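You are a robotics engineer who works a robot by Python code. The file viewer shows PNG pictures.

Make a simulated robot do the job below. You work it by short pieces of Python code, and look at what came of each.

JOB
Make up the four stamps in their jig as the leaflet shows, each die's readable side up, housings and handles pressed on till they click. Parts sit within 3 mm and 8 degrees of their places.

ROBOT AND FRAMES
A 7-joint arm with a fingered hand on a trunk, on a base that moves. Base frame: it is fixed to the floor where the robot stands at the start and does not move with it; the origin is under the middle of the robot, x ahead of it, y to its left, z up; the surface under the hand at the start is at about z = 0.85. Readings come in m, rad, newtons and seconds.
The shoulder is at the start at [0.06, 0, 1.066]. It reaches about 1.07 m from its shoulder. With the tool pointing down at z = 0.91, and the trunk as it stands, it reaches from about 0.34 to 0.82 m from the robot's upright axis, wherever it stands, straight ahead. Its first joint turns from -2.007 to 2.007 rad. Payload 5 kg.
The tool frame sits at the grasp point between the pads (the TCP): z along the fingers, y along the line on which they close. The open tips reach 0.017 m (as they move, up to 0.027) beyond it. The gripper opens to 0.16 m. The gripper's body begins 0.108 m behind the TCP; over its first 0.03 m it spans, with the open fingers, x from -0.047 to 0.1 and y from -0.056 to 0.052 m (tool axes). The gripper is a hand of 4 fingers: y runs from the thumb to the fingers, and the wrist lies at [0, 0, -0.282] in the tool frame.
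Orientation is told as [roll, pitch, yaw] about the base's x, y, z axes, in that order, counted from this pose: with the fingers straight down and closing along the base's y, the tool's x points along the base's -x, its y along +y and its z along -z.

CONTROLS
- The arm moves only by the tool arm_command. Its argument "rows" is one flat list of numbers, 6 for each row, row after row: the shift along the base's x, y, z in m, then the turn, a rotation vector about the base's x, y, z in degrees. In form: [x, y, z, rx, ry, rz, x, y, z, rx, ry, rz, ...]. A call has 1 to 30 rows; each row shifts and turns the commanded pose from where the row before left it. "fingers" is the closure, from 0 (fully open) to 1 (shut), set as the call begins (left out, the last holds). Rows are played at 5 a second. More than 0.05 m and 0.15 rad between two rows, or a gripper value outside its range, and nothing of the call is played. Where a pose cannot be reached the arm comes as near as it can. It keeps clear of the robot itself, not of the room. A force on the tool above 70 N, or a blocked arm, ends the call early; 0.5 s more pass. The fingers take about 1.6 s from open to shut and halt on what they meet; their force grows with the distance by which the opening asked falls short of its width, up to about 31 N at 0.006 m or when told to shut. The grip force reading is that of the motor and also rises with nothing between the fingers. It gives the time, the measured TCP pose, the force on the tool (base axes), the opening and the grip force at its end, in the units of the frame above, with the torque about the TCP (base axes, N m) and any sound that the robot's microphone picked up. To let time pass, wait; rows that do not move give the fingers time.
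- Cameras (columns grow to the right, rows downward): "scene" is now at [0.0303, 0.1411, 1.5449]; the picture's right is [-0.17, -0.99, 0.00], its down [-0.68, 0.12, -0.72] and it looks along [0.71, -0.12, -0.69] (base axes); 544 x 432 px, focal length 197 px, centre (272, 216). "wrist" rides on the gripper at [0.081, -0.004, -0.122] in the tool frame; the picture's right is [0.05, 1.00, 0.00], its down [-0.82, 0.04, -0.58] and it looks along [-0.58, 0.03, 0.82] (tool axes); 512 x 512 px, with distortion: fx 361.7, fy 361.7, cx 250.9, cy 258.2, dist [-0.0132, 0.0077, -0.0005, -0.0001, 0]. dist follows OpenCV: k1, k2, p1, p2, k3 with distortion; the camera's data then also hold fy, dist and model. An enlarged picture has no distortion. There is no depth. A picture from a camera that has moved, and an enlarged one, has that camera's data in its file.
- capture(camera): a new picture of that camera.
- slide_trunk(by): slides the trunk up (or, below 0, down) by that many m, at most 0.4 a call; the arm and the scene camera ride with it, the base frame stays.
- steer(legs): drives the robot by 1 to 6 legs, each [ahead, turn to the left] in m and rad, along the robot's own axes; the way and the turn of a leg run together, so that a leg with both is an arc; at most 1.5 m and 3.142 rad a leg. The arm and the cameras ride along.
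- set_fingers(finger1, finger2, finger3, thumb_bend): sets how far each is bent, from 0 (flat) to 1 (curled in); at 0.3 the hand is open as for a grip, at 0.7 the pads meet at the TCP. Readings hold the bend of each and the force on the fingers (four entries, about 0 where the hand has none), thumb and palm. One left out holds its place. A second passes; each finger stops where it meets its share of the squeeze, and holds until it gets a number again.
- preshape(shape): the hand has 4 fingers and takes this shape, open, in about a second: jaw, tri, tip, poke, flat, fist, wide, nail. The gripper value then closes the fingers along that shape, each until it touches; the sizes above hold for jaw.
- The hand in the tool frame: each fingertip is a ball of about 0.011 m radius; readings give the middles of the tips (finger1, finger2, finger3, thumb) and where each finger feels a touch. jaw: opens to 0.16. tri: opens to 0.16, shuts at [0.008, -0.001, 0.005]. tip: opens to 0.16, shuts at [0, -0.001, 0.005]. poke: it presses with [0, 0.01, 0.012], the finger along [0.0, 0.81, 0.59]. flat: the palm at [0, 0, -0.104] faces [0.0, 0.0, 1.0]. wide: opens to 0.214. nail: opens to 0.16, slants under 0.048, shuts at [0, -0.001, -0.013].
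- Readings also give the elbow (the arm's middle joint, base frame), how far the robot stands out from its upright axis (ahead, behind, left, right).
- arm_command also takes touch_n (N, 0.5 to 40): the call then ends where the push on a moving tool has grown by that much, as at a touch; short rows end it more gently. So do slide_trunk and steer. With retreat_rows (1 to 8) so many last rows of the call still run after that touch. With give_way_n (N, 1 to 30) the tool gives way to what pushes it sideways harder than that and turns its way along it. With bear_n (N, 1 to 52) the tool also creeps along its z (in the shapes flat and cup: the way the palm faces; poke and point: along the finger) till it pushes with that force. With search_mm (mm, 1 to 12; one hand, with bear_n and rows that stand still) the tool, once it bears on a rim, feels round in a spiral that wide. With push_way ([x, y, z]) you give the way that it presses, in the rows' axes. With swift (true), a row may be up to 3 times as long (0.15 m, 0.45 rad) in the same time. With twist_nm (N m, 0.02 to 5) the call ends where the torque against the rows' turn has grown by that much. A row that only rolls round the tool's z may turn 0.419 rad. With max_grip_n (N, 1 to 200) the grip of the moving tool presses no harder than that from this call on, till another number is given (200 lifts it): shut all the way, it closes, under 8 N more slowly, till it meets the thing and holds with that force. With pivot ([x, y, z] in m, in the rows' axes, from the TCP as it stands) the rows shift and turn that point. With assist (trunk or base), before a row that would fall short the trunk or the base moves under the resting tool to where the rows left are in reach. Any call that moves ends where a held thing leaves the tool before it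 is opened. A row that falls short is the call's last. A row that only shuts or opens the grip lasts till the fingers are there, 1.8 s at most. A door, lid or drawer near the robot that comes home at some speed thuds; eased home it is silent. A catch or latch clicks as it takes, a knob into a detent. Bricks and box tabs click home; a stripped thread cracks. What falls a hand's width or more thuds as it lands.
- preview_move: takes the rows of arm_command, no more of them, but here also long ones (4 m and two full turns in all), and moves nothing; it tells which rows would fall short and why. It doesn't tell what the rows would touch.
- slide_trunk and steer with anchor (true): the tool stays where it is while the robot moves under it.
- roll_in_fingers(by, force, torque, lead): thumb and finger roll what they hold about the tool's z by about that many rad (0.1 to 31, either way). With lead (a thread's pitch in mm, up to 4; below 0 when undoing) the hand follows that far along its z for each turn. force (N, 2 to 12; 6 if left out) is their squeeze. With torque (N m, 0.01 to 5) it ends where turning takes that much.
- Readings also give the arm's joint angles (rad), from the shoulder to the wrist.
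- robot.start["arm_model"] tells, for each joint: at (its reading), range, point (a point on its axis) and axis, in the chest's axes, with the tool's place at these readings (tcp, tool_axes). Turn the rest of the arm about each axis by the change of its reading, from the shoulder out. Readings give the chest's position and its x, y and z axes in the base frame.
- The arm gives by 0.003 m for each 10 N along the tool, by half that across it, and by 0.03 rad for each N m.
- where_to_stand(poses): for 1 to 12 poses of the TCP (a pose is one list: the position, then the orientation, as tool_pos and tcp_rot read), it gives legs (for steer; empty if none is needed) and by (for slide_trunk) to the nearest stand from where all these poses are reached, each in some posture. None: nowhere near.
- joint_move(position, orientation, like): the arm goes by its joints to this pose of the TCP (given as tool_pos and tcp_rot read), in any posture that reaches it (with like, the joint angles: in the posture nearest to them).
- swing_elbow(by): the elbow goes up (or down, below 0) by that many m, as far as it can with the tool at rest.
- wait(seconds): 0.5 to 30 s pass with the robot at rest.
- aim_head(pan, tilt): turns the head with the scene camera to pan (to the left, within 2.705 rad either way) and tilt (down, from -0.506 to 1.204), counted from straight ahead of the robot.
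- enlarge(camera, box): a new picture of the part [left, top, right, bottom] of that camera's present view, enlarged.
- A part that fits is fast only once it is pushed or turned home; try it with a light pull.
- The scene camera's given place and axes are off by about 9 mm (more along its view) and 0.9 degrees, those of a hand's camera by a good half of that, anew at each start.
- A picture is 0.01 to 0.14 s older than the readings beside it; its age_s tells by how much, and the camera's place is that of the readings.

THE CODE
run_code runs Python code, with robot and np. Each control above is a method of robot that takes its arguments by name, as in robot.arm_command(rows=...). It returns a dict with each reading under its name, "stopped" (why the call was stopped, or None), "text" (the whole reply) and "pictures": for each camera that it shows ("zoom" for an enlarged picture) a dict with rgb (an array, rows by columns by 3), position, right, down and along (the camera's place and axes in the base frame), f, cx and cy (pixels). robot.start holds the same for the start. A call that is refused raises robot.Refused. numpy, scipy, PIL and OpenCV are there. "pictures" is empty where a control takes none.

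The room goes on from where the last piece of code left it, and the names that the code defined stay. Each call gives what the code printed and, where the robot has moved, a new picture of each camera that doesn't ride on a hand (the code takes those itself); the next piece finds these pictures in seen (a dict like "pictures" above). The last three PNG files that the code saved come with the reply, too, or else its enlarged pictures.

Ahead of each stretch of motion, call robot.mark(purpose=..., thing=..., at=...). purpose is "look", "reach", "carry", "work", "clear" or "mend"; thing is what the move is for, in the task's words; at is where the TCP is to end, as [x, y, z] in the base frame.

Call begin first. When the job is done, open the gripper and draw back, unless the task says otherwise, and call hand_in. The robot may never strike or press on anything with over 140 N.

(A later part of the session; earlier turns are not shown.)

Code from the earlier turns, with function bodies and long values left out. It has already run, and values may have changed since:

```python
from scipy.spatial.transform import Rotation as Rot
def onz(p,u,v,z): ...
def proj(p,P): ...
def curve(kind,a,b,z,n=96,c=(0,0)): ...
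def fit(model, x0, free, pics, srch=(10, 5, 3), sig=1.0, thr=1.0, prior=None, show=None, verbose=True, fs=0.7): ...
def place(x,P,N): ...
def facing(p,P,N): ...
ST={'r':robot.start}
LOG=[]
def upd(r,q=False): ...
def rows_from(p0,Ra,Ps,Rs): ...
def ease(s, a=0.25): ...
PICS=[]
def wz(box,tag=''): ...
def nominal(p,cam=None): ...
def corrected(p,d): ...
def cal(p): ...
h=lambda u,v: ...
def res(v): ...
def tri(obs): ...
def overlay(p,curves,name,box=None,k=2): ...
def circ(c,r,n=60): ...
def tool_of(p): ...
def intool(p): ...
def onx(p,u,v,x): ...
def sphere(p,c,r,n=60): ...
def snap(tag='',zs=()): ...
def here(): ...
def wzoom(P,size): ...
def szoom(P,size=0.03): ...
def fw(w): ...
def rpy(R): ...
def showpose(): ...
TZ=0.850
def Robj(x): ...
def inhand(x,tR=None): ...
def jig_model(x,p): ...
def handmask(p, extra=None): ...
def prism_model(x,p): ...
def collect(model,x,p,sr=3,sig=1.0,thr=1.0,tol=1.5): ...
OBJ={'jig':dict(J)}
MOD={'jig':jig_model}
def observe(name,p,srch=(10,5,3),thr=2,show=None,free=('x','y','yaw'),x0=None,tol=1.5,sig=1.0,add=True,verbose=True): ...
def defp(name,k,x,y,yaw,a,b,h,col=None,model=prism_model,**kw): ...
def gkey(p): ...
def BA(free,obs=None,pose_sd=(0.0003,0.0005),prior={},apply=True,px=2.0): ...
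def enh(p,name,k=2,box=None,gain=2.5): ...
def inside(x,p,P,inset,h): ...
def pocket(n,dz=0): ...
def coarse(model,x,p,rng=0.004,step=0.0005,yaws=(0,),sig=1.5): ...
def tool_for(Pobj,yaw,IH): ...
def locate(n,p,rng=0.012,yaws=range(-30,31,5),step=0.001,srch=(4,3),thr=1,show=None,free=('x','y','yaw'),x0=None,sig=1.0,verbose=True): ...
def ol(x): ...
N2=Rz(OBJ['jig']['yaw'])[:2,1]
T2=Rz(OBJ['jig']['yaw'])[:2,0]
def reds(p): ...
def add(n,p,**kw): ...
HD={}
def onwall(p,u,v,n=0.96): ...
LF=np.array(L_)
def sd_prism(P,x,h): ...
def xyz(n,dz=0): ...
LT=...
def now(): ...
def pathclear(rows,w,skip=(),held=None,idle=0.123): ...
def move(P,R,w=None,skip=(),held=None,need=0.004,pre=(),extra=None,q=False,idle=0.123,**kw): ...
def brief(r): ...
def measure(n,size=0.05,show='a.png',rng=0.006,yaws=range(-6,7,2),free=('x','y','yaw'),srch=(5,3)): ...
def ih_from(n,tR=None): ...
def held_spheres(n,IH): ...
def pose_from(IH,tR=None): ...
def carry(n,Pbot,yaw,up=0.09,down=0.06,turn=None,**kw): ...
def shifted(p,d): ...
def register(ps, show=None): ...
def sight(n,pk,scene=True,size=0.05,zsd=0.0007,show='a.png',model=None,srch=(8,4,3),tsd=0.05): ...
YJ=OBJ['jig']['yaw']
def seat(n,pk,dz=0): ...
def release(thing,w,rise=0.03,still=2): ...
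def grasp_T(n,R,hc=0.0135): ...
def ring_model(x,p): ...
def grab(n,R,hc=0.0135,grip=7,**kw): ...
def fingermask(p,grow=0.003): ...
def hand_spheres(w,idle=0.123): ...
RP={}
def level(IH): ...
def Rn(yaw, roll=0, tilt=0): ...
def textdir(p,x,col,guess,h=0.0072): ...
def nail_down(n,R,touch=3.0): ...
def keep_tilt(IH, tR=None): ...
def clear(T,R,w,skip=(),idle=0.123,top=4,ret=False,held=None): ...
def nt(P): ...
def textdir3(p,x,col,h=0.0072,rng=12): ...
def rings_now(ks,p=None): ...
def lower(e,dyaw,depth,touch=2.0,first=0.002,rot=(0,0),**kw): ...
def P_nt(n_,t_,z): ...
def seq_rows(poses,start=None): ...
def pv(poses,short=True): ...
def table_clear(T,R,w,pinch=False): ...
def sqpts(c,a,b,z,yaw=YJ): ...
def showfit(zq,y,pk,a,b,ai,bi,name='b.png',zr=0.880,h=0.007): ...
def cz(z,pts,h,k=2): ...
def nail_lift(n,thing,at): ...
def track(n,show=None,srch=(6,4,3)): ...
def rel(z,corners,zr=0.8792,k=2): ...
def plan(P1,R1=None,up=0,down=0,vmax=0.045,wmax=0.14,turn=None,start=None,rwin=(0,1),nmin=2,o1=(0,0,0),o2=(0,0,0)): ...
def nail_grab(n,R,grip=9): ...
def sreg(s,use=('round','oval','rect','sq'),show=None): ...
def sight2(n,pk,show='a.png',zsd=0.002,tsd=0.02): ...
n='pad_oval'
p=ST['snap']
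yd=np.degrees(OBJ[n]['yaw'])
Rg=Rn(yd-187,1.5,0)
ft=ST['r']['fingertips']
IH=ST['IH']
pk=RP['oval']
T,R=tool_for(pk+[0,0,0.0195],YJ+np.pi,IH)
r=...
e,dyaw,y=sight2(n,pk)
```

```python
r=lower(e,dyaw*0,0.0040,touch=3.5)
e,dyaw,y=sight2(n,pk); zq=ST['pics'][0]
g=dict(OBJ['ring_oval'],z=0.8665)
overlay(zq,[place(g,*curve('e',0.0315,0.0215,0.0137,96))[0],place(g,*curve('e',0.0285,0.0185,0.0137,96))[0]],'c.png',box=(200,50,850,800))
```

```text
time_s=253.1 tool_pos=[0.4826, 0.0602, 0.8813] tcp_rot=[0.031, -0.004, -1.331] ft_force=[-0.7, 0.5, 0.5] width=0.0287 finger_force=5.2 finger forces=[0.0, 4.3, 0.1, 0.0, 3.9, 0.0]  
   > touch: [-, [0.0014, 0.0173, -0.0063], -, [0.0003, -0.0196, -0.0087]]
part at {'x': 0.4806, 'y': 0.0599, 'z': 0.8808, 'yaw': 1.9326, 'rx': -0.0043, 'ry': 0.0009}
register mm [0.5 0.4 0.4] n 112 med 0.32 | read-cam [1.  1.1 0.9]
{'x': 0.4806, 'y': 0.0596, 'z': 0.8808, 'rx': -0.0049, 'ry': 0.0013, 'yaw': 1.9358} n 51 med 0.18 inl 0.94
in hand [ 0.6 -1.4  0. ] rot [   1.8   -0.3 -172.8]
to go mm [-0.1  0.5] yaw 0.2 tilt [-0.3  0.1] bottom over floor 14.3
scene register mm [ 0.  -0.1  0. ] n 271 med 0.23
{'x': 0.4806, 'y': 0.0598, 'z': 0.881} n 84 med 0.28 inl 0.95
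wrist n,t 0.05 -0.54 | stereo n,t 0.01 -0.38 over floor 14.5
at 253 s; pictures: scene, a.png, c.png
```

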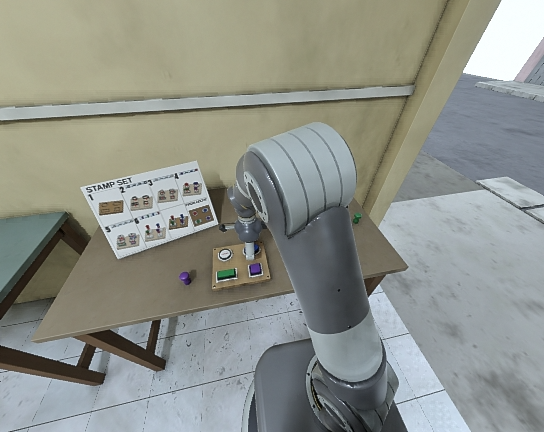

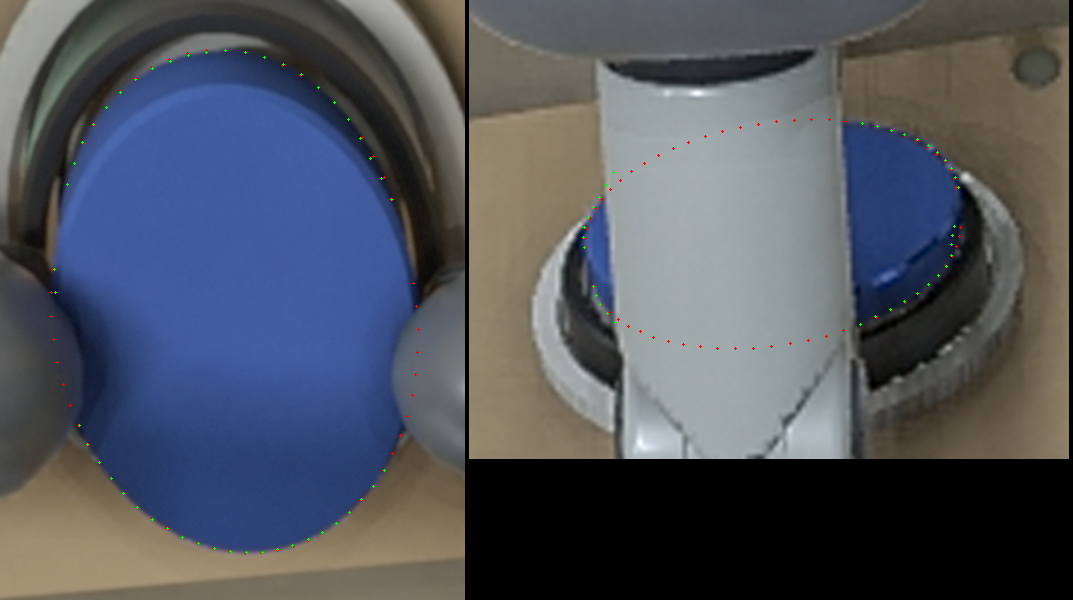

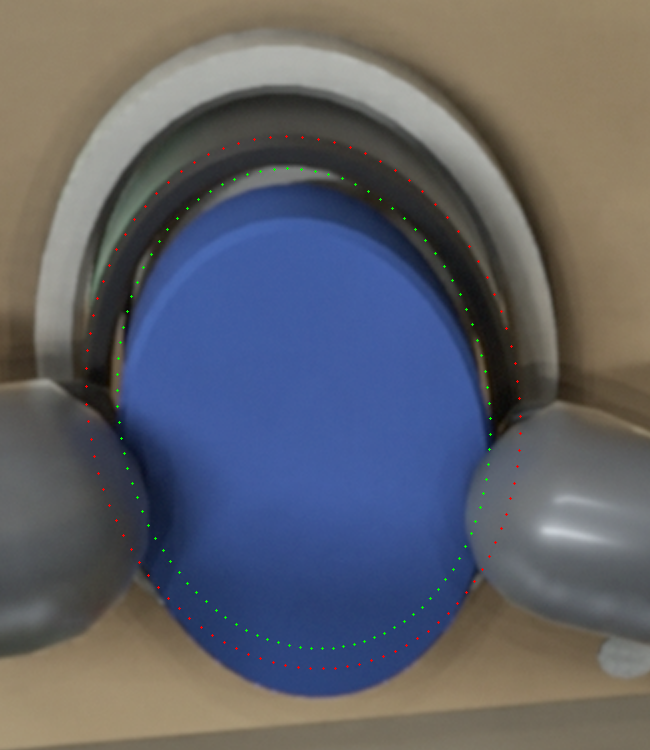

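```python
t,R=now(); robot.mark(purpose='clear',thing='blue pad',at=t.tolist())
r=upd(robot.arm_command(rows=[float(-0.0004*T2[0]),float(-0.0004*T2[1]),0,0,0,0]+[0]*12,fingers=fw(0.046)))
z=wzoom(pk+[0,0,0.016],0.05); enh(z,'a.png',gain=1.6); s=szoom(pk+[0,0,0.015],0.025); enh(s,'b.png',gain=1.3)
```

```text
time_s=254.7 tool_pos=[0.4816, 0.0592, 0.8793] tcp_rot=[0.031, -0.004, -1.331] ft_force=[-1.1, 0.2, -0.4] width=0.049 finger_force=0.1 finger forces=[0.1, 0.0, 0.0, 0.0, 0.0, 0.1]  
   > mean force: [0.41, -0.53, 0.15]
at 255 s; pictures: scene, a.png, b.png
```

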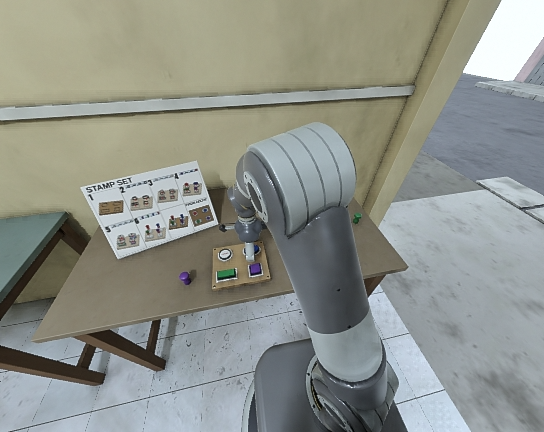

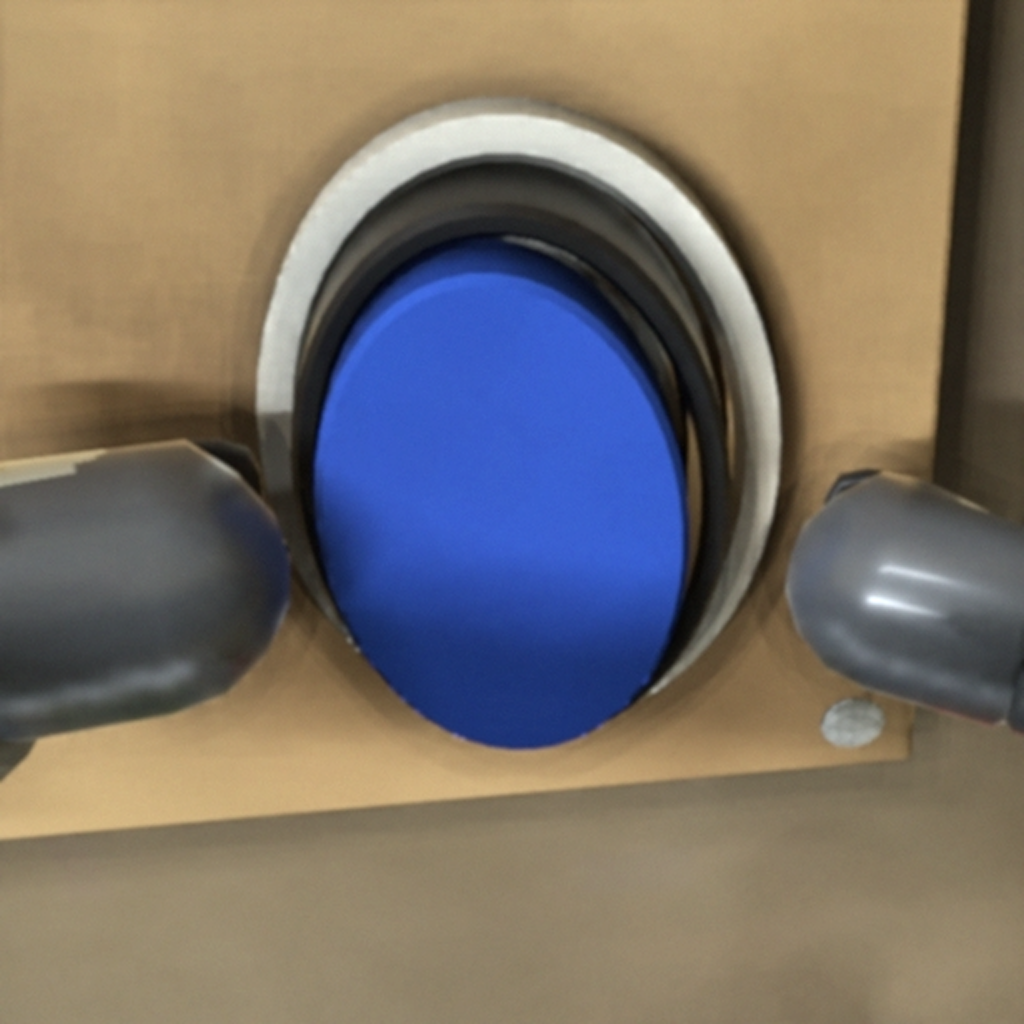

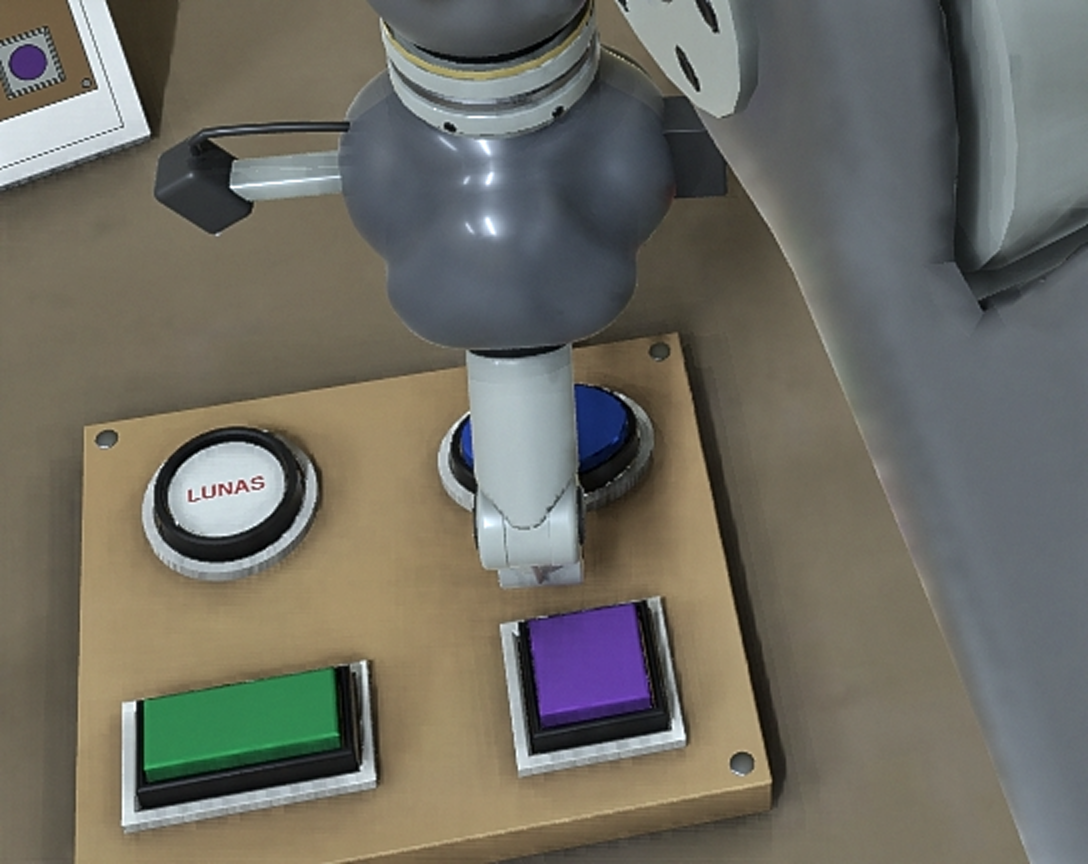

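```python
def seated(n,pk,yaw,show='a.png',z0=0.879):
    z=fingermask(wzoom(pk+[0,0,0.016],0.05)); d=register([z,fingermask(ST['snap'])]); zq=shifted(z,d)
    s=szoom(pk+[0,0,0.015],0.025); s['reading']=LOG[-1]; fingermask(s); s=sreg(s)
    x1=dict(OBJ[n],x=pk[0],y=pk[1],z=z0,yaw=yaw,rx=0,ry=0); x1=coarse(MOD[n],x1,zq,0.003,0.0005,(0,))
    def top_model(x,p):
        Pt,N=place(x,*curve(x['k'],x['a'],x['b'],x['h'],64)); f=facing(p,Pt,N)
        Pf,Nf=place(x,*curve(x['k'],x['a']-0.001,x['b']-0.001,x['h']+0.001,64))
        return [(Pt,N,-1,f<0.0,x['col']),(Pf,Nf,-1,f>0.15)]
    rnd=x1['k']=='e' and abs(x1['a']-x1['b'])<0.001
    y=fit(top_model,x1,['x','y','z','rx','ry']+([] if rnd else ['yaw']),[zq,s],srch=(8,5,3),thr=0.7,show=show)
    ee=np.array([y['x'],y['y']])-pk[:2]; print('off n,t',round(ee@N2*1000,2),round(ee@T2*1000,2),'z',round(y['z'],4),'tilt',np.degrees([y['rx'],y['ry']]).round(1)); ST['pics']=[zq,s]; return y
y=seated(n,pk,YJ+np.pi)
s=ST['pics'][1]
for k_,nm in (('sq','pad_sq'),('rect','pad_rect')):
    x1=dict(OBJ[nm],z=0.878,h=0.0074,rx=0,ry=0); print(nm,end=' '); fit(MOD[nm],x1,['x','y'],[s],srch=(5,3),thr=1)
```

```text
register mm [-1.5  0.  -0.3] n 124 med 0.58 | read-cam [-2.3  0.3 -0.6]
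scene register mm [-0.  -0.1  0. ] n 271 med 0.24
{'x': 0.4787, 'y': 0.0597, 'z': 0.8779, 'rx': -0.0137, 'ry': -0.0814, 'yaw': 1.9145} n 91 med 0.6 inl 0.84
off n,t -1.8 -0.17 z 0.8779 tilt [-0.8 -4.7]
pad_sq {'x': 0.3953, 'y': 0.0241} n 64 med 0.26 inl 1.0
pad_rect {'x': 0.3572, 'y': 0.1245} n 64 med 0.17 inl 1.0
at 255 s; pictures: a.png
```

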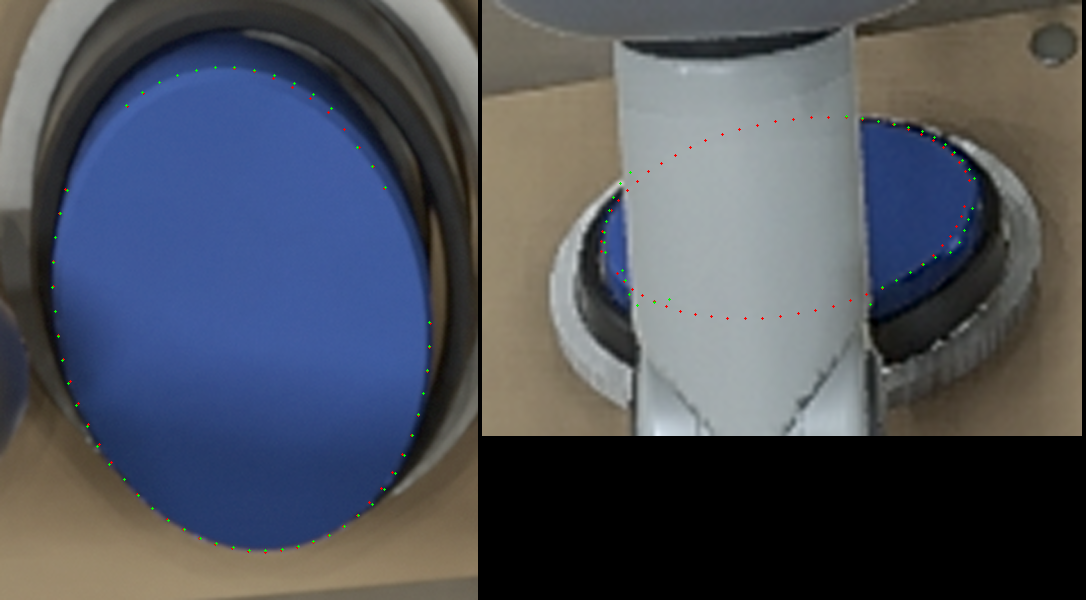

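```python
OBJ['pad_oval'].update(x=y['x'],y=y['y'],z=0.878,yaw=YJ)
for k_ in ('pad_sq','pad_rect'): OBJ[k_].update(z=0.878,h=0.0084)
print(np.round(LF,3)); print(nt(xyz('pad_round')))
print([ (i,p['tag']) for i,p in enumerate(PICS) if p.get('tag')])
# pictures that show the red pad
for i,p in enumerate(PICS):
    P=xyz('pad_round',0.005); d=(P-np.array(p['position']))@np.array(p['along'])
    if d>0:
        u=proj(p,P)
        if 0<u[0]<p['rgb'].shape[1] and 0<u[1]<p['rgb'].shape[0]: print(i,u.round(),round(d,2),p['rgb'][int(u[1]),int(u[0])])
```

```text
[[0.361 0.595 0.856]
 [0.622 0.265 0.845]
 [0.743 0.357 1.106]
 [0.482 0.684 1.115]]
[ 0.904 -0.113  0.85 ]
[(0, 'start'), (1, 'ovring_hover'), (15, 'after drive'), (57, 'behind leaflet')]
27 [317. 425.] 0.52 [111  91  62]
28 [319. 433.] 0.51 [107  88  60]
29 [319. 433.] 0.51 [117  96  67]
30 [317. 411.] 0.53 [100 100  94]
56 [ 33. 456.] 0.27 [36 35 30]
57 [118. 349.] 0.35 [92 23 19]
58 [ 27. 468.] 0.26 [36 34 28]
59 [ 24. 489.] 0.25 [35 33 26]
60 [ 22. 492.] 0.25 [39 37 31]
61 [ 32. 473.] 0.26 [35 34 27]
at 255 s; pictures: none, as the robot has not moved
```

```python
p=PICS[57]; enh(p,'a.png',gain=2.0)
def beak():  # jaw shut
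    S=[]
    def chain(P,rs):
        for i in range(len(P)-1):
            for s in np.linspace(0,1,5): S.append(np.r_[np.array(P[i])*(1-s)+np.array(P[i+1])*s,rs[i]*(1-s)+rs[i+1]*s])
    for x in (-0.03,0,0.03): chain([(x,0.011,0.006),(x,0.030,-0.016),(x,0.052,-0.055),(x,0.035,-0.105)],[0.011,0.0125,0.014,0.014])
    chain([(0,-0.013,0.004),(0,-0.030,-0.02),(0,-0.052,-0.055),(0,-0.035,-0.105)],[0.013,0.014,0.016,0.016])
    return np.array(S+[[0,0,-0.15,0.062],[0.085,0,-0.128,0.024],[-0.055,0.01,-0.15,0.022],[0,0,-0.22,0.045],[0,0,-0.28,0.065]],float)
F3=np.array([-0.03,0.011,0.006])
def clear_S(T,R,S,skip=()):
    P=S[:,:3]@R.T+T; r=S[:,3]; out={}
    for n_,x in OBJ.items():
        if n_ in skip: continue
        if n_=='jig': out[n_]=(sd_prism(P,dict(x,k='r',a=x['A'],b=x['B']),0)-r).min(); continue
        out[n_]=(sd_prism(P,x,x['h'])-r).min()
    for n_,c in HD.items(): out['handle '+n_]=(sd_prism(P,dict(k='e',x=c[0],y=c[1],z=0,yaw=0,a=0.0165,b=0.0165),c[2]+0.002)-r).min()
    out['wall']=(0.960-P[:,:2]@N2-r).min(); out['leaflet']=(LT.query(P)[0]-r).min(); out['table']=(P[:,2]-TZ-r).min()
    return sorted([(k,round(v*1000)) for k,v in out.items()],key=lambda k:k[1])[:5]
B=beak(); SH=np.array([0.208,-0.202,1.065])
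for ps in (-89,-99,-109):
  for tl in (-55,-65):
    for ro in (0,10):
        R=Rn(ps,ro,tl); C=xyz('pad_round',0.0205); T=C-R@F3; W=T+R@[0,0,-0.282]
        print(ps,tl,ro,'wrist',nt(W),round(np.linalg.norm(W-SH),3),clear_S(T,R,B,skip=['pad_round']))
```

```text
-89 -55 0 wrist [0.818 0.088 1.06 ] 0.718 [('wall', 9), ('table', 9), ('block', 24), ('leaflet', 35), ('stand', 47)]
-89 -55 10 wrist [0.773 0.066 1.057] 0.681 [('table', 9), ('block', 11), ('leaflet', 11), ('wall', 22), ('stand', 43)]
-89 -65 0 wrist [0.808 0.116 1.019] 0.704 [('table', 9), ('wall', 14), ('block', 29), ('stand', 44), ('leaflet', 46)]
-89 -65 10 wrist [0.763 0.094 1.017] 0.665 [('table', 9), ('block', 17), ('leaflet', 21), ('wall', 27), ('stand', 41)]
-99 -55 0 wrist [0.785 0.07  1.06 ] 0.69 [('table', 9), ('block', 13), ('wall', 15), ('leaflet', 18), ('stand', 49)]
-99 -55 10 wrist [0.744 0.041 1.057] 0.661 [('leaflet', -5), ('block', -1), ('table', 9), ('wall', 24), ('stand', 45)]
-99 -65 0 wrist [0.77  0.096 1.019] 0.671 [('table', 9), ('block', 19), ('wall', 22), ('leaflet', 25), ('stand', 45)]
-99 -65 10 wrist [0.729 0.066 1.017] 0.641 [('leaflet', 1), ('block', 5), ('table', 9), ('wall', 30), ('stand', 42)]
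-109 -55 0 wrist [0.755 0.047 1.06 ] 0.669 [('leaflet', 1), ('block', 3), ('table', 9), ('wall', 19), ('stand', 51)]
-109 -55 10 wrist [0.72  0.011 1.057] 0.649 [('leaflet', -15), ('block', -5), ('table', 9), ('wall', 23), ('stand', 47)]
-109 -65 0 wrist [0.735 0.07  1.019] 0.645 [('leaflet', 5), ('block', 7), ('table', 9), ('wall', 26), ('stand', 46)]
-109 -65 10 wrist [0.701 0.033 1.017] 0.625 [('leaflet', -15), ('block', -7), ('table', 9), ('wall', 29), ('stand', 41)]
at 255 s; pictures: a.png
```

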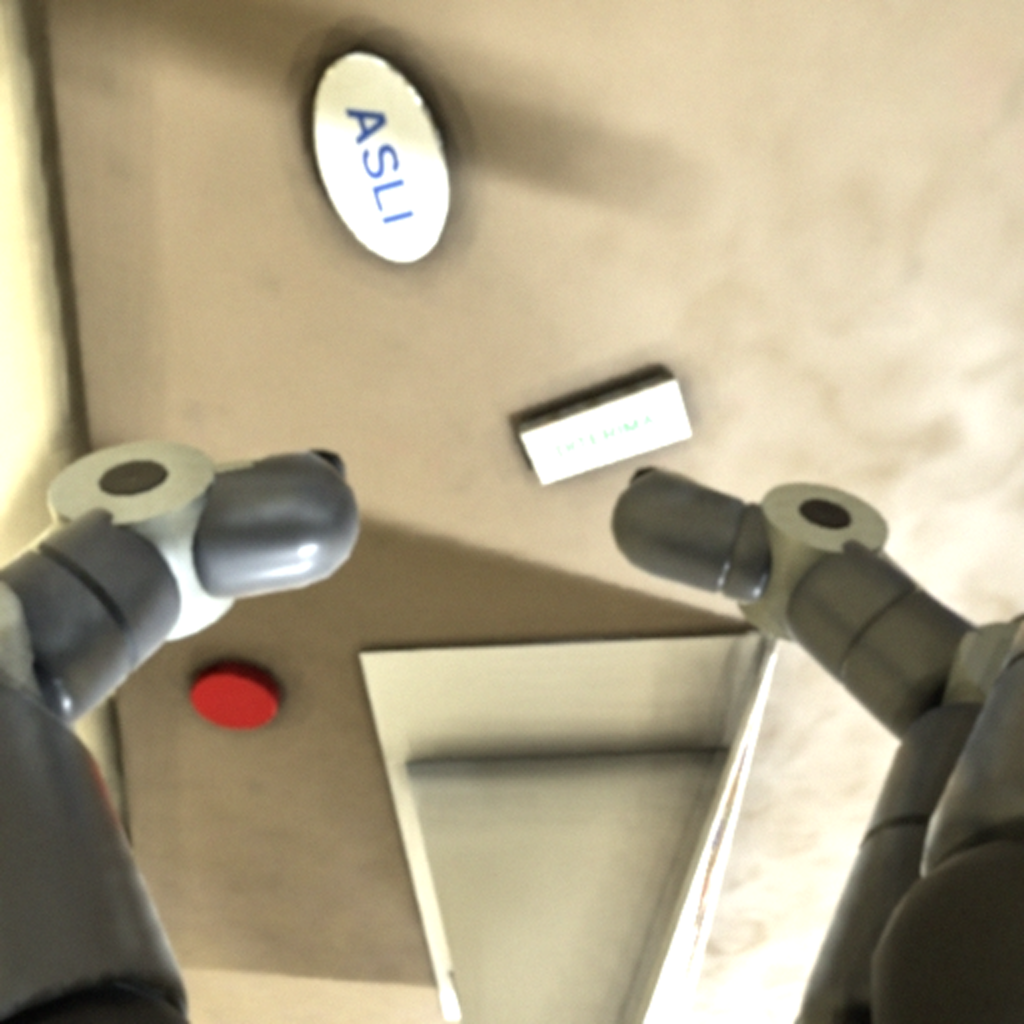

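```python
n='pad_round'
robot.mark(purpose='reach',thing='red pad behind the leaflet',at=xyz(n,0.04).tolist())
r=move(P_nt(0.58,0.11,0.95),Rn(-92,3,-40),skip=['ring_oval','pad_oval','die_oval'],pre=[0,0,0.006,0,0,0],up=0.06,rwin=(0.15,1),need=0.006)
s=szoom(RP['oval']+[0,0,0.015],0.03); enh(s,'a.png',gain=1.3)
r=upd(robot.preshape(shape='jaw'))
r=upd(robot.steer(legs=[[0.118,0]])); print(r['robot x, y, heading'],nt(now()[0]),r['fingertips'],r['joint angles'])
p=snap(); enh(p,'b.png',gain=1.6)
```

```text
9 rows, path clear: pad_sq 11, ring_sq 14, jig 15
time_s=257.0 tool_pos=[0.58, 0.107, 0.9516] tcp_rot=[0.056, 0.693, -1.598] ft_force=[0.1, 0.2, -0.1] width=0.049 finger_force=0.0 finger forces=[0.1, 0.1, 0.0, 0.0, 0.0, 0.0]  
time_s=257.9 tool_pos=[0.5798, 0.107, 0.9512] tcp_rot=[0.057, 0.694, -1.601] ft_force=[-0.3, 0.2, -0.5] width=0.1595 finger_force=0.1 finger forces=[0.0, 0.0, 0.0, 0.0, 0.0, 0.1]  
time_s=259.1 tool_pos=[0.6918, 0.1444, 0.9519] tcp_rot=[0.059, 0.694, -1.601] ft_force=[0.2, 0.0, 0.9] width=0.1599 finger_force=0.0 finger forces=[0.0, 0.0, 0.1, 0.0, 0.1, 0.1]  
[0.1486, -0.2247, 0.34] [0.697 0.114 0.952] [[0.0299, 0.0911, 0.0079], [0.0001, 0.0908, 0.006], [-0.0304, 0.0906, 0.0055], [-0.0003, -0.0931, 0.0039]] [-0.152, 0.389, -0.171, 1.943, 0.833, 0.922, -0.635]
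at 259 s; pictures: scene, a.png, b.png
```

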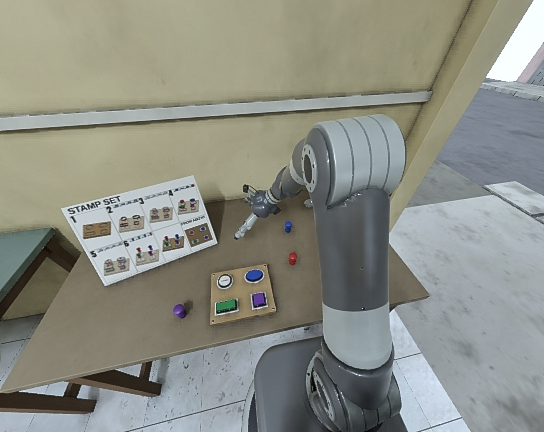

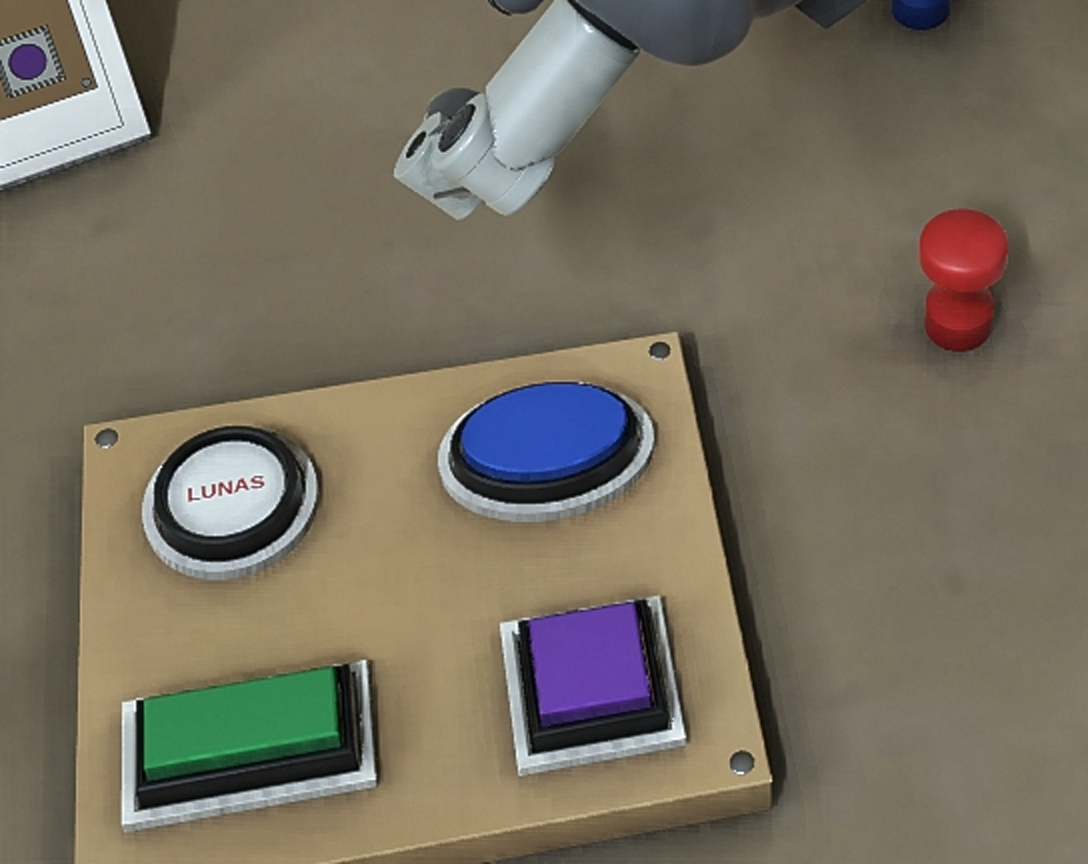

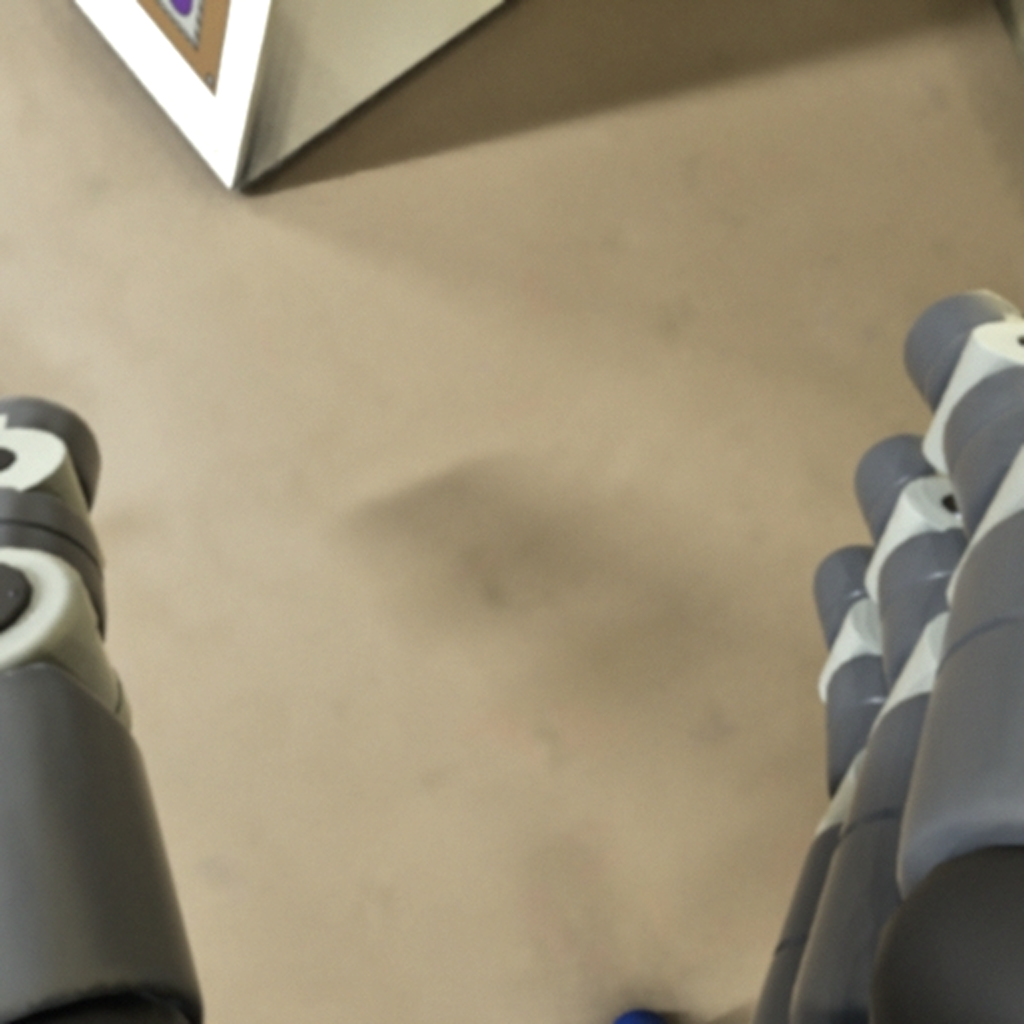

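```python
s_old=sreg(s); s_new=sreg(szoom(RP['oval']+[0,0,0.015],0.03)); enh(s_new,'a.png',gain=1.3)
def top_model(x,p):
    Pt,N=place(x,*curve(x['k'],x['a'],x['b'],x['h'],64)); f=facing(p,Pt,N)
    Pf,Nf=place(x,*curve(x['k'],x['a']-0.0006,x['b']-0.0006,x['h']+0.0006,64))
    return [(Pf,Nf,-1,f<0.0,x['col']),(Pf,Nf,-1,f>0.15)]
for nm in ('pad_oval','pad_sq','pad_rect'):
    x1=dict(OBJ[nm],z=0.878,h=0.0074,rx=0,ry=0); print(nm,end=' '); yy=fit(top_model,x1,['x','y','z','rx','ry'],[s_old,s_new],srch=(4,3),thr=0.7,show='b.png' if nm=='pad_oval' else None)
Rd=Rn(-92,3,-65); C=xyz('pad_round',0.0205); Td=C-Rd@F3
print(nt(Td),clear_S(Td,Rd,B,skip=['pad_round']))
Tp=Td+np.r_[T2*0.085-N2*0.03,0.03]; print(nt(Tp),clear_S(Tp,Rd,B))
rws,Ps=plan(Tp,Rd,start=now(),vmax=0.03); 
def path_S(rws,S,skip=()):
    t,R=now()
    for q in np.reshape(rws,(-1,6)):
        t=t+q[:3]; R=Rot.from_rotvec(np.radians(q[3:])).as_matrix()@R; print(nt(t),clear_S(t,R,S,skip)[:3])
path_S(rws,B); print(robot.preview_move(rows=rws+rows_from(Tp,Rd,[Td],[Rd]))['text'])
```

```text
scene register mm [-0.1 -0.1  0. ] n 289 med 0.22
scene register mm [-0.2  0.1  0. ] n 276 med 0.18
pad_oval {'x': 0.4777, 'y': 0.0589, 'z': 0.8799, 'rx': 0.0351, 'ry': -0.0976} n 118 med 0.41 inl 0.99
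pad_sq {'x': 0.3951, 'y': 0.0247, 'z': 0.8786, 'rx': 0.0499, 'ry': -0.111} n 128 med 0.33 inl 0.75
pad_rect {'x': 0.358, 'y': 0.1252, 'z': 0.8777, 'rx': 0.0694, 'ry': -0.1629} n 90 med 0.24 inl 1.0
[ 0.896 -0.125  0.9  ] [('table', 9), ('wall', 20), ('block', 23), ('leaflet', 32), ('stand', 44)]
[ 0.866 -0.04   0.93 ] [('table', 39), ('leaflet', 45), ('wall', 50), ('stand', 55), ('pad_round', 72)]
[0.702 0.109 0.951] [('table', 66), ('handle blue', 118), ('leaflet', 121)]
[0.718 0.094 0.949] [('table', 63), ('leaflet', 107), ('handle blue', 115)]
[0.739 0.075 0.946] [('table', 60), ('leaflet', 91), ('handle blue', 113)]
[0.76  0.056 0.943] [('table', 56), ('leaflet', 77), ('stand', 106)]
[0.781 0.037 0.941] [('table', 53), ('leaflet', 66), ('stand', 96)]
[0.802 0.018 0.938] [('table', 49), ('leaflet', 56), ('stand', 87)]
[ 0.824 -0.001  0.935] [('table', 46), ('leaflet', 47), ('stand', 78)]
[ 0.845 -0.02   0.933] [('leaflet', 40), ('table', 43), ('stand', 67)]
[ 0.861 -0.035  0.931] [('table', 40), ('leaflet', 42), ('wall', 55)]
[ 0.866 -0.04   0.93 ] [('table', 40), ('leaflet', 45), ('wall', 50)]
every row is in reach
fingertips at the last pose, as now bent (base frame): [[0.884, 0.45, 0.925], [0.884, 0.436, 0.899], [0.883, 0.424, 0.871], [0.7, 0.449, 0.896]]
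at 259 s; pictures: scene, a.png, b.png
```

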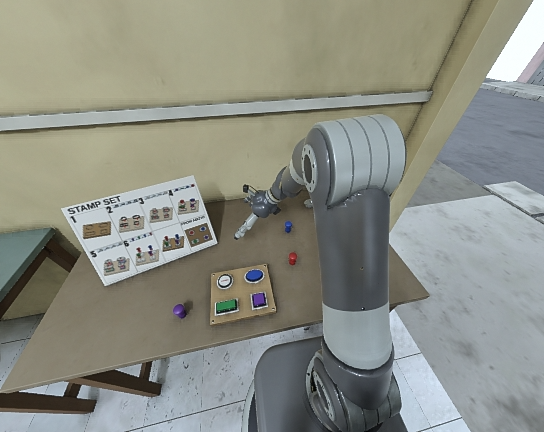

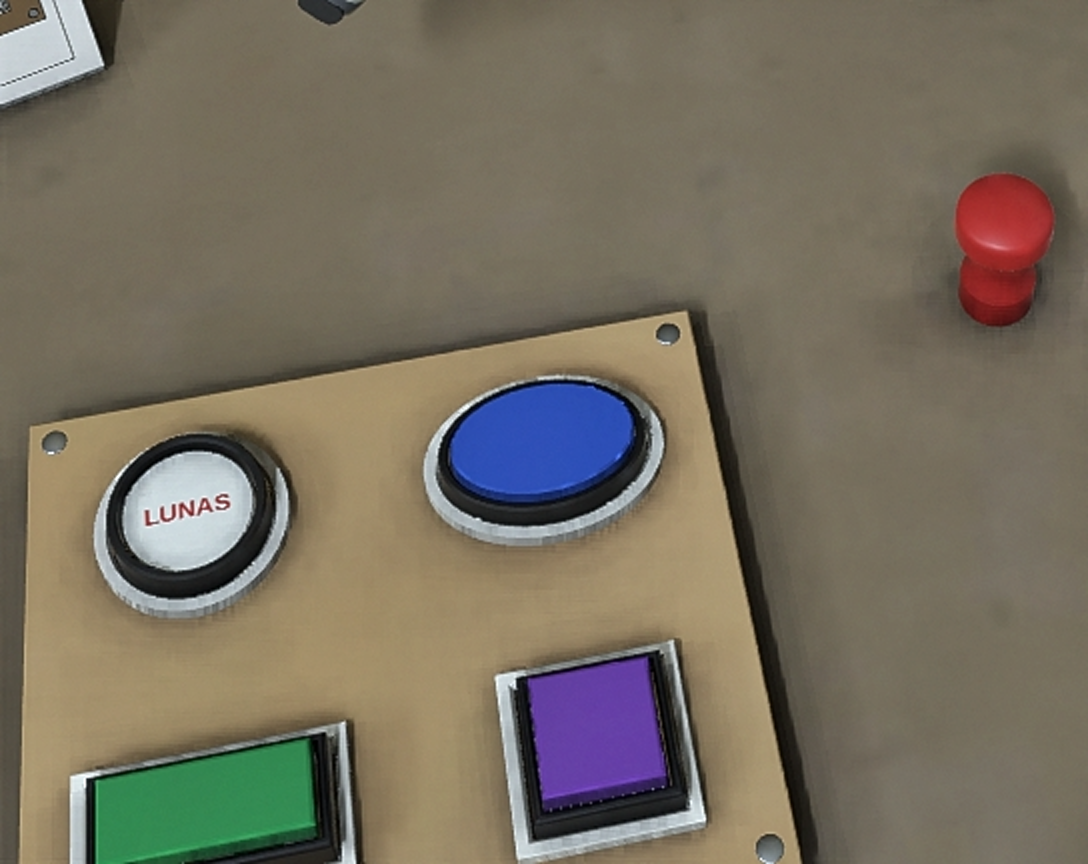

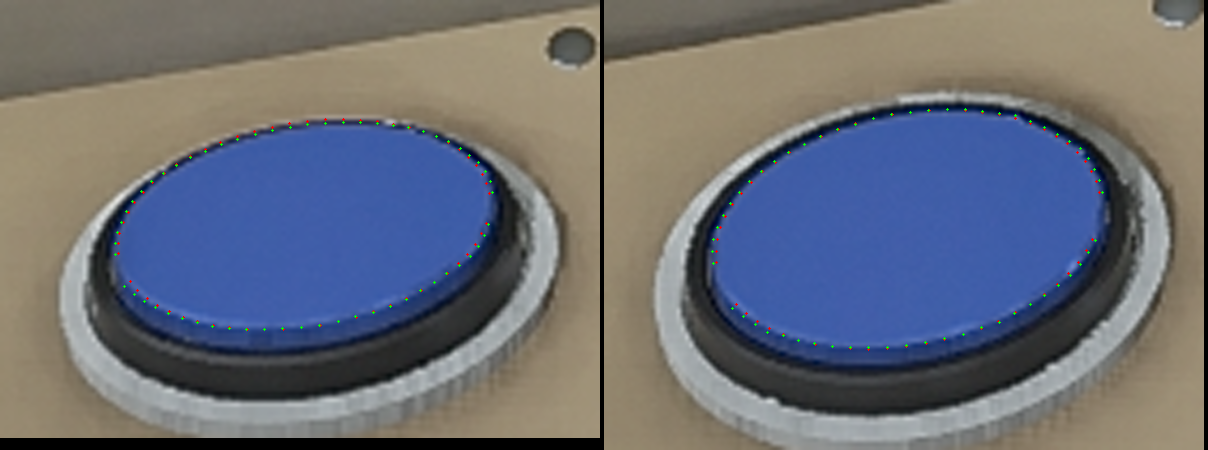

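```python
def jawS(w):
    S=[]; hw=w/2
    def chain(P,rs):
        for i in range(len(P)-1):
            for s in np.linspace(0,1,5): S.append(np.r_[np.array(P[i])*(1-s)+np.array(P[i+1])*s,rs[i]*(1-s)+rs[i+1]*s])
    for x in (-0.03,0,0.03): chain([(x,hw+0.011,0.006),(x,0.030+hw*0.8,-0.018),(x,0.052+hw*0.42,-0.056),(x,0.035,-0.105)],[0.011,0.0125,0.014,0.014])
    chain([(0,-hw-0.013,0.004),(0,-0.030-hw*0.8,-0.022),(0,-0.052-hw*0.42,-0.055),(0,-0.035,-0.105)],[0.013,0.014,0.016,0.016])
    return np.array(S+[[0,0,-0.15,0.062],[0.085,0,-0.128,0.024],[-0.055,0.01,-0.15,0.022],[0,0,-0.22,0.045],[0,0,-0.28,0.065]],float)
rws,Ps=plan(Tp,Rd,start=now(),vmax=0.022,o1=np.r_[N2*0.03+T2*0.05,0],o2=np.r_[N2*0.035+T2*0.025,0])
t,R=now()
for i,q in enumerate(np.reshape(rws,(-1,6))):
    t=t+q[:3]; R=Rot.from_rotvec(np.radians(q[3:])).as_matrix()@R; w=max(0,0.16*(1-(i-1)/9)); w=min(w,0.16); print(nt(t),round(w,3),clear_S(t,R,jawS(w))[:3])
r=upd(robot.arm_command(rows=rws,fingers=1.0,max_grip_n=6)); print(r['fingertips'],r['joint angles'],r['elbow'])
p=snap(); enh(p,'a.png',gain=2.2)
```

```text
[0.703 0.114 0.951] 0.16 [('table', 70), ('handle blue', 117), ('jig', 118)]
[0.721 0.112 0.949] 0.16 [('table', 68), ('handle blue', 112), ('stand', 114)]
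[0.742 0.106 0.948] 0.142 [('table', 65), ('leaflet', 104), ('handle blue', 105)]
[0.762 0.097 0.946] 0.124 [('table', 61), ('leaflet', 91), ('handle blue', 103)]
[0.781 0.086 0.944] 0.107 [('table', 58), ('leaflet', 81), ('wall', 100)]
[0.798 0.073 0.942] 0.089 [('table', 55), ('leaflet', 74), ('wall', 90)]
[0.813 0.057 0.94 ] 0.071 [('table', 53), ('leaflet', 72), ('wall', 81)]
[0.827 0.04  0.938] 0.053 [('table', 50), ('leaflet', 71), ('wall', 74)]
[0.839 0.022 0.936] 0.036 [('table', 47), ('leaflet', 67), ('wall', 68)]
[0.85  0.003 0.934] 0.018 [('table', 45), ('leaflet', 59), ('wall', 62)]
[ 0.858 -0.017  0.932] 0 [('table', 42), ('leaflet', 52), ('wall', 57)]
[ 0.864 -0.034  0.931] 0 [('table', 40), ('leaflet', 46), ('wall', 52)]
[ 0.866 -0.04   0.93 ] 0 [('table', 40), ('leaflet', 45), ('wall', 51)]
time_s=262.3 tool_pos=[0.7946, 0.3484, 0.9297] tcp_rot=[0.047, 1.137, -1.609] ft_force=[-0.1, -1.0, -0.2] width=0.082 finger_force=0.0 finger forces=[0.1, 0.1, 0.0, 0.0, 0.1, 0.0]  
[[0.0301, 0.0481, 0.0062], [0.0007, 0.0482, 0.0061], [-0.03, 0.0484, 0.0066], [0.0007, -0.0571, 0.0043]] [-0.105, 0.874, 0.061, 1.433, 1.299, 0.976, -0.895] [0.4959, -0.0624, 1.2845]
at 263 s; pictures: scene, a.png
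```

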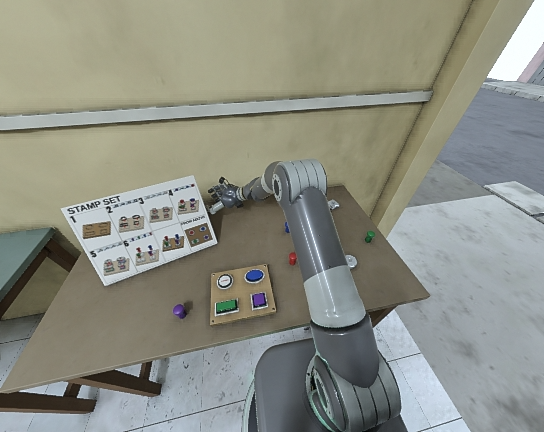

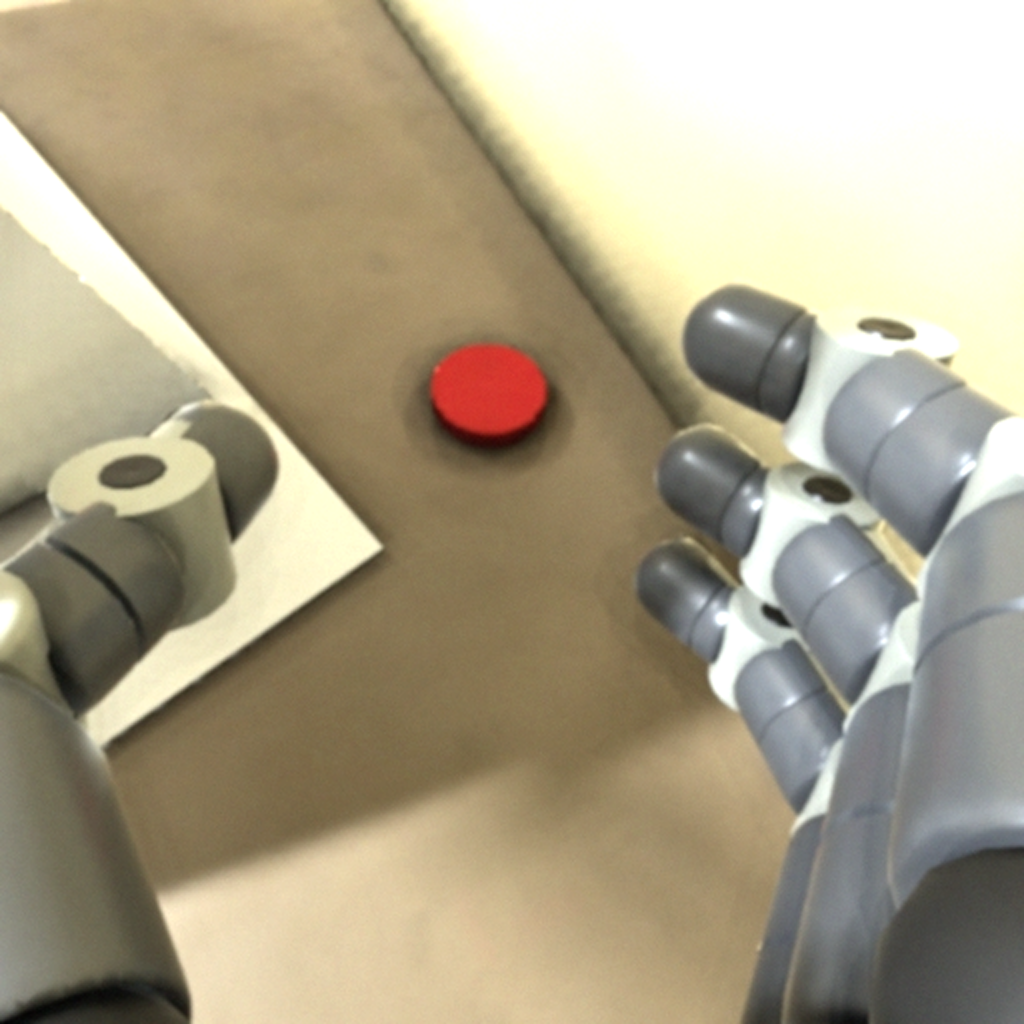

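```python
p=snap(); enh(p,'b.png',gain=1.6)
OBJ[n].update(z=0.851,h=0.0074,a=0.0197,b=0.0197)
z=wzoom(xyz(n,0.004),0.05); old=xyz(n)
y=locate(n,z,rng=0.012,step=0.001,srch=(5,3),thr=0.7,show='a.png',free=('x','y')); OBJ[n]=y; print(nt(xyz(n)),(xyz(n)-old)*1000)
for u,v,h in [(380,0,TZ),(545,235,TZ),(680,425,TZ),(383,549,TZ+0.004),(0,112,TZ+0.004),(105,748,TZ+0.004)]: print(nt(onz(p,(u+0.5)/2-0.5,(v+0.5)/2-0.5,h)))
```

```text
pad_round {'x': 0.8045, 'y': 0.4312} n 36 med 0.26 inl 0.89
[ 0.906 -0.114  0.851] [1.70030924 1.41646167 0.        ]
[ 0.965 -0.383  0.85 ]
[ 0.965 -0.186  0.85 ]
[ 0.965 -0.079  0.85 ]
[ 0.851 -0.072  0.854]
[ 0.774 -0.335  0.854]
[ 0.765 -0.045  0.854]
at 265 s; pictures: b.png, a.png
```

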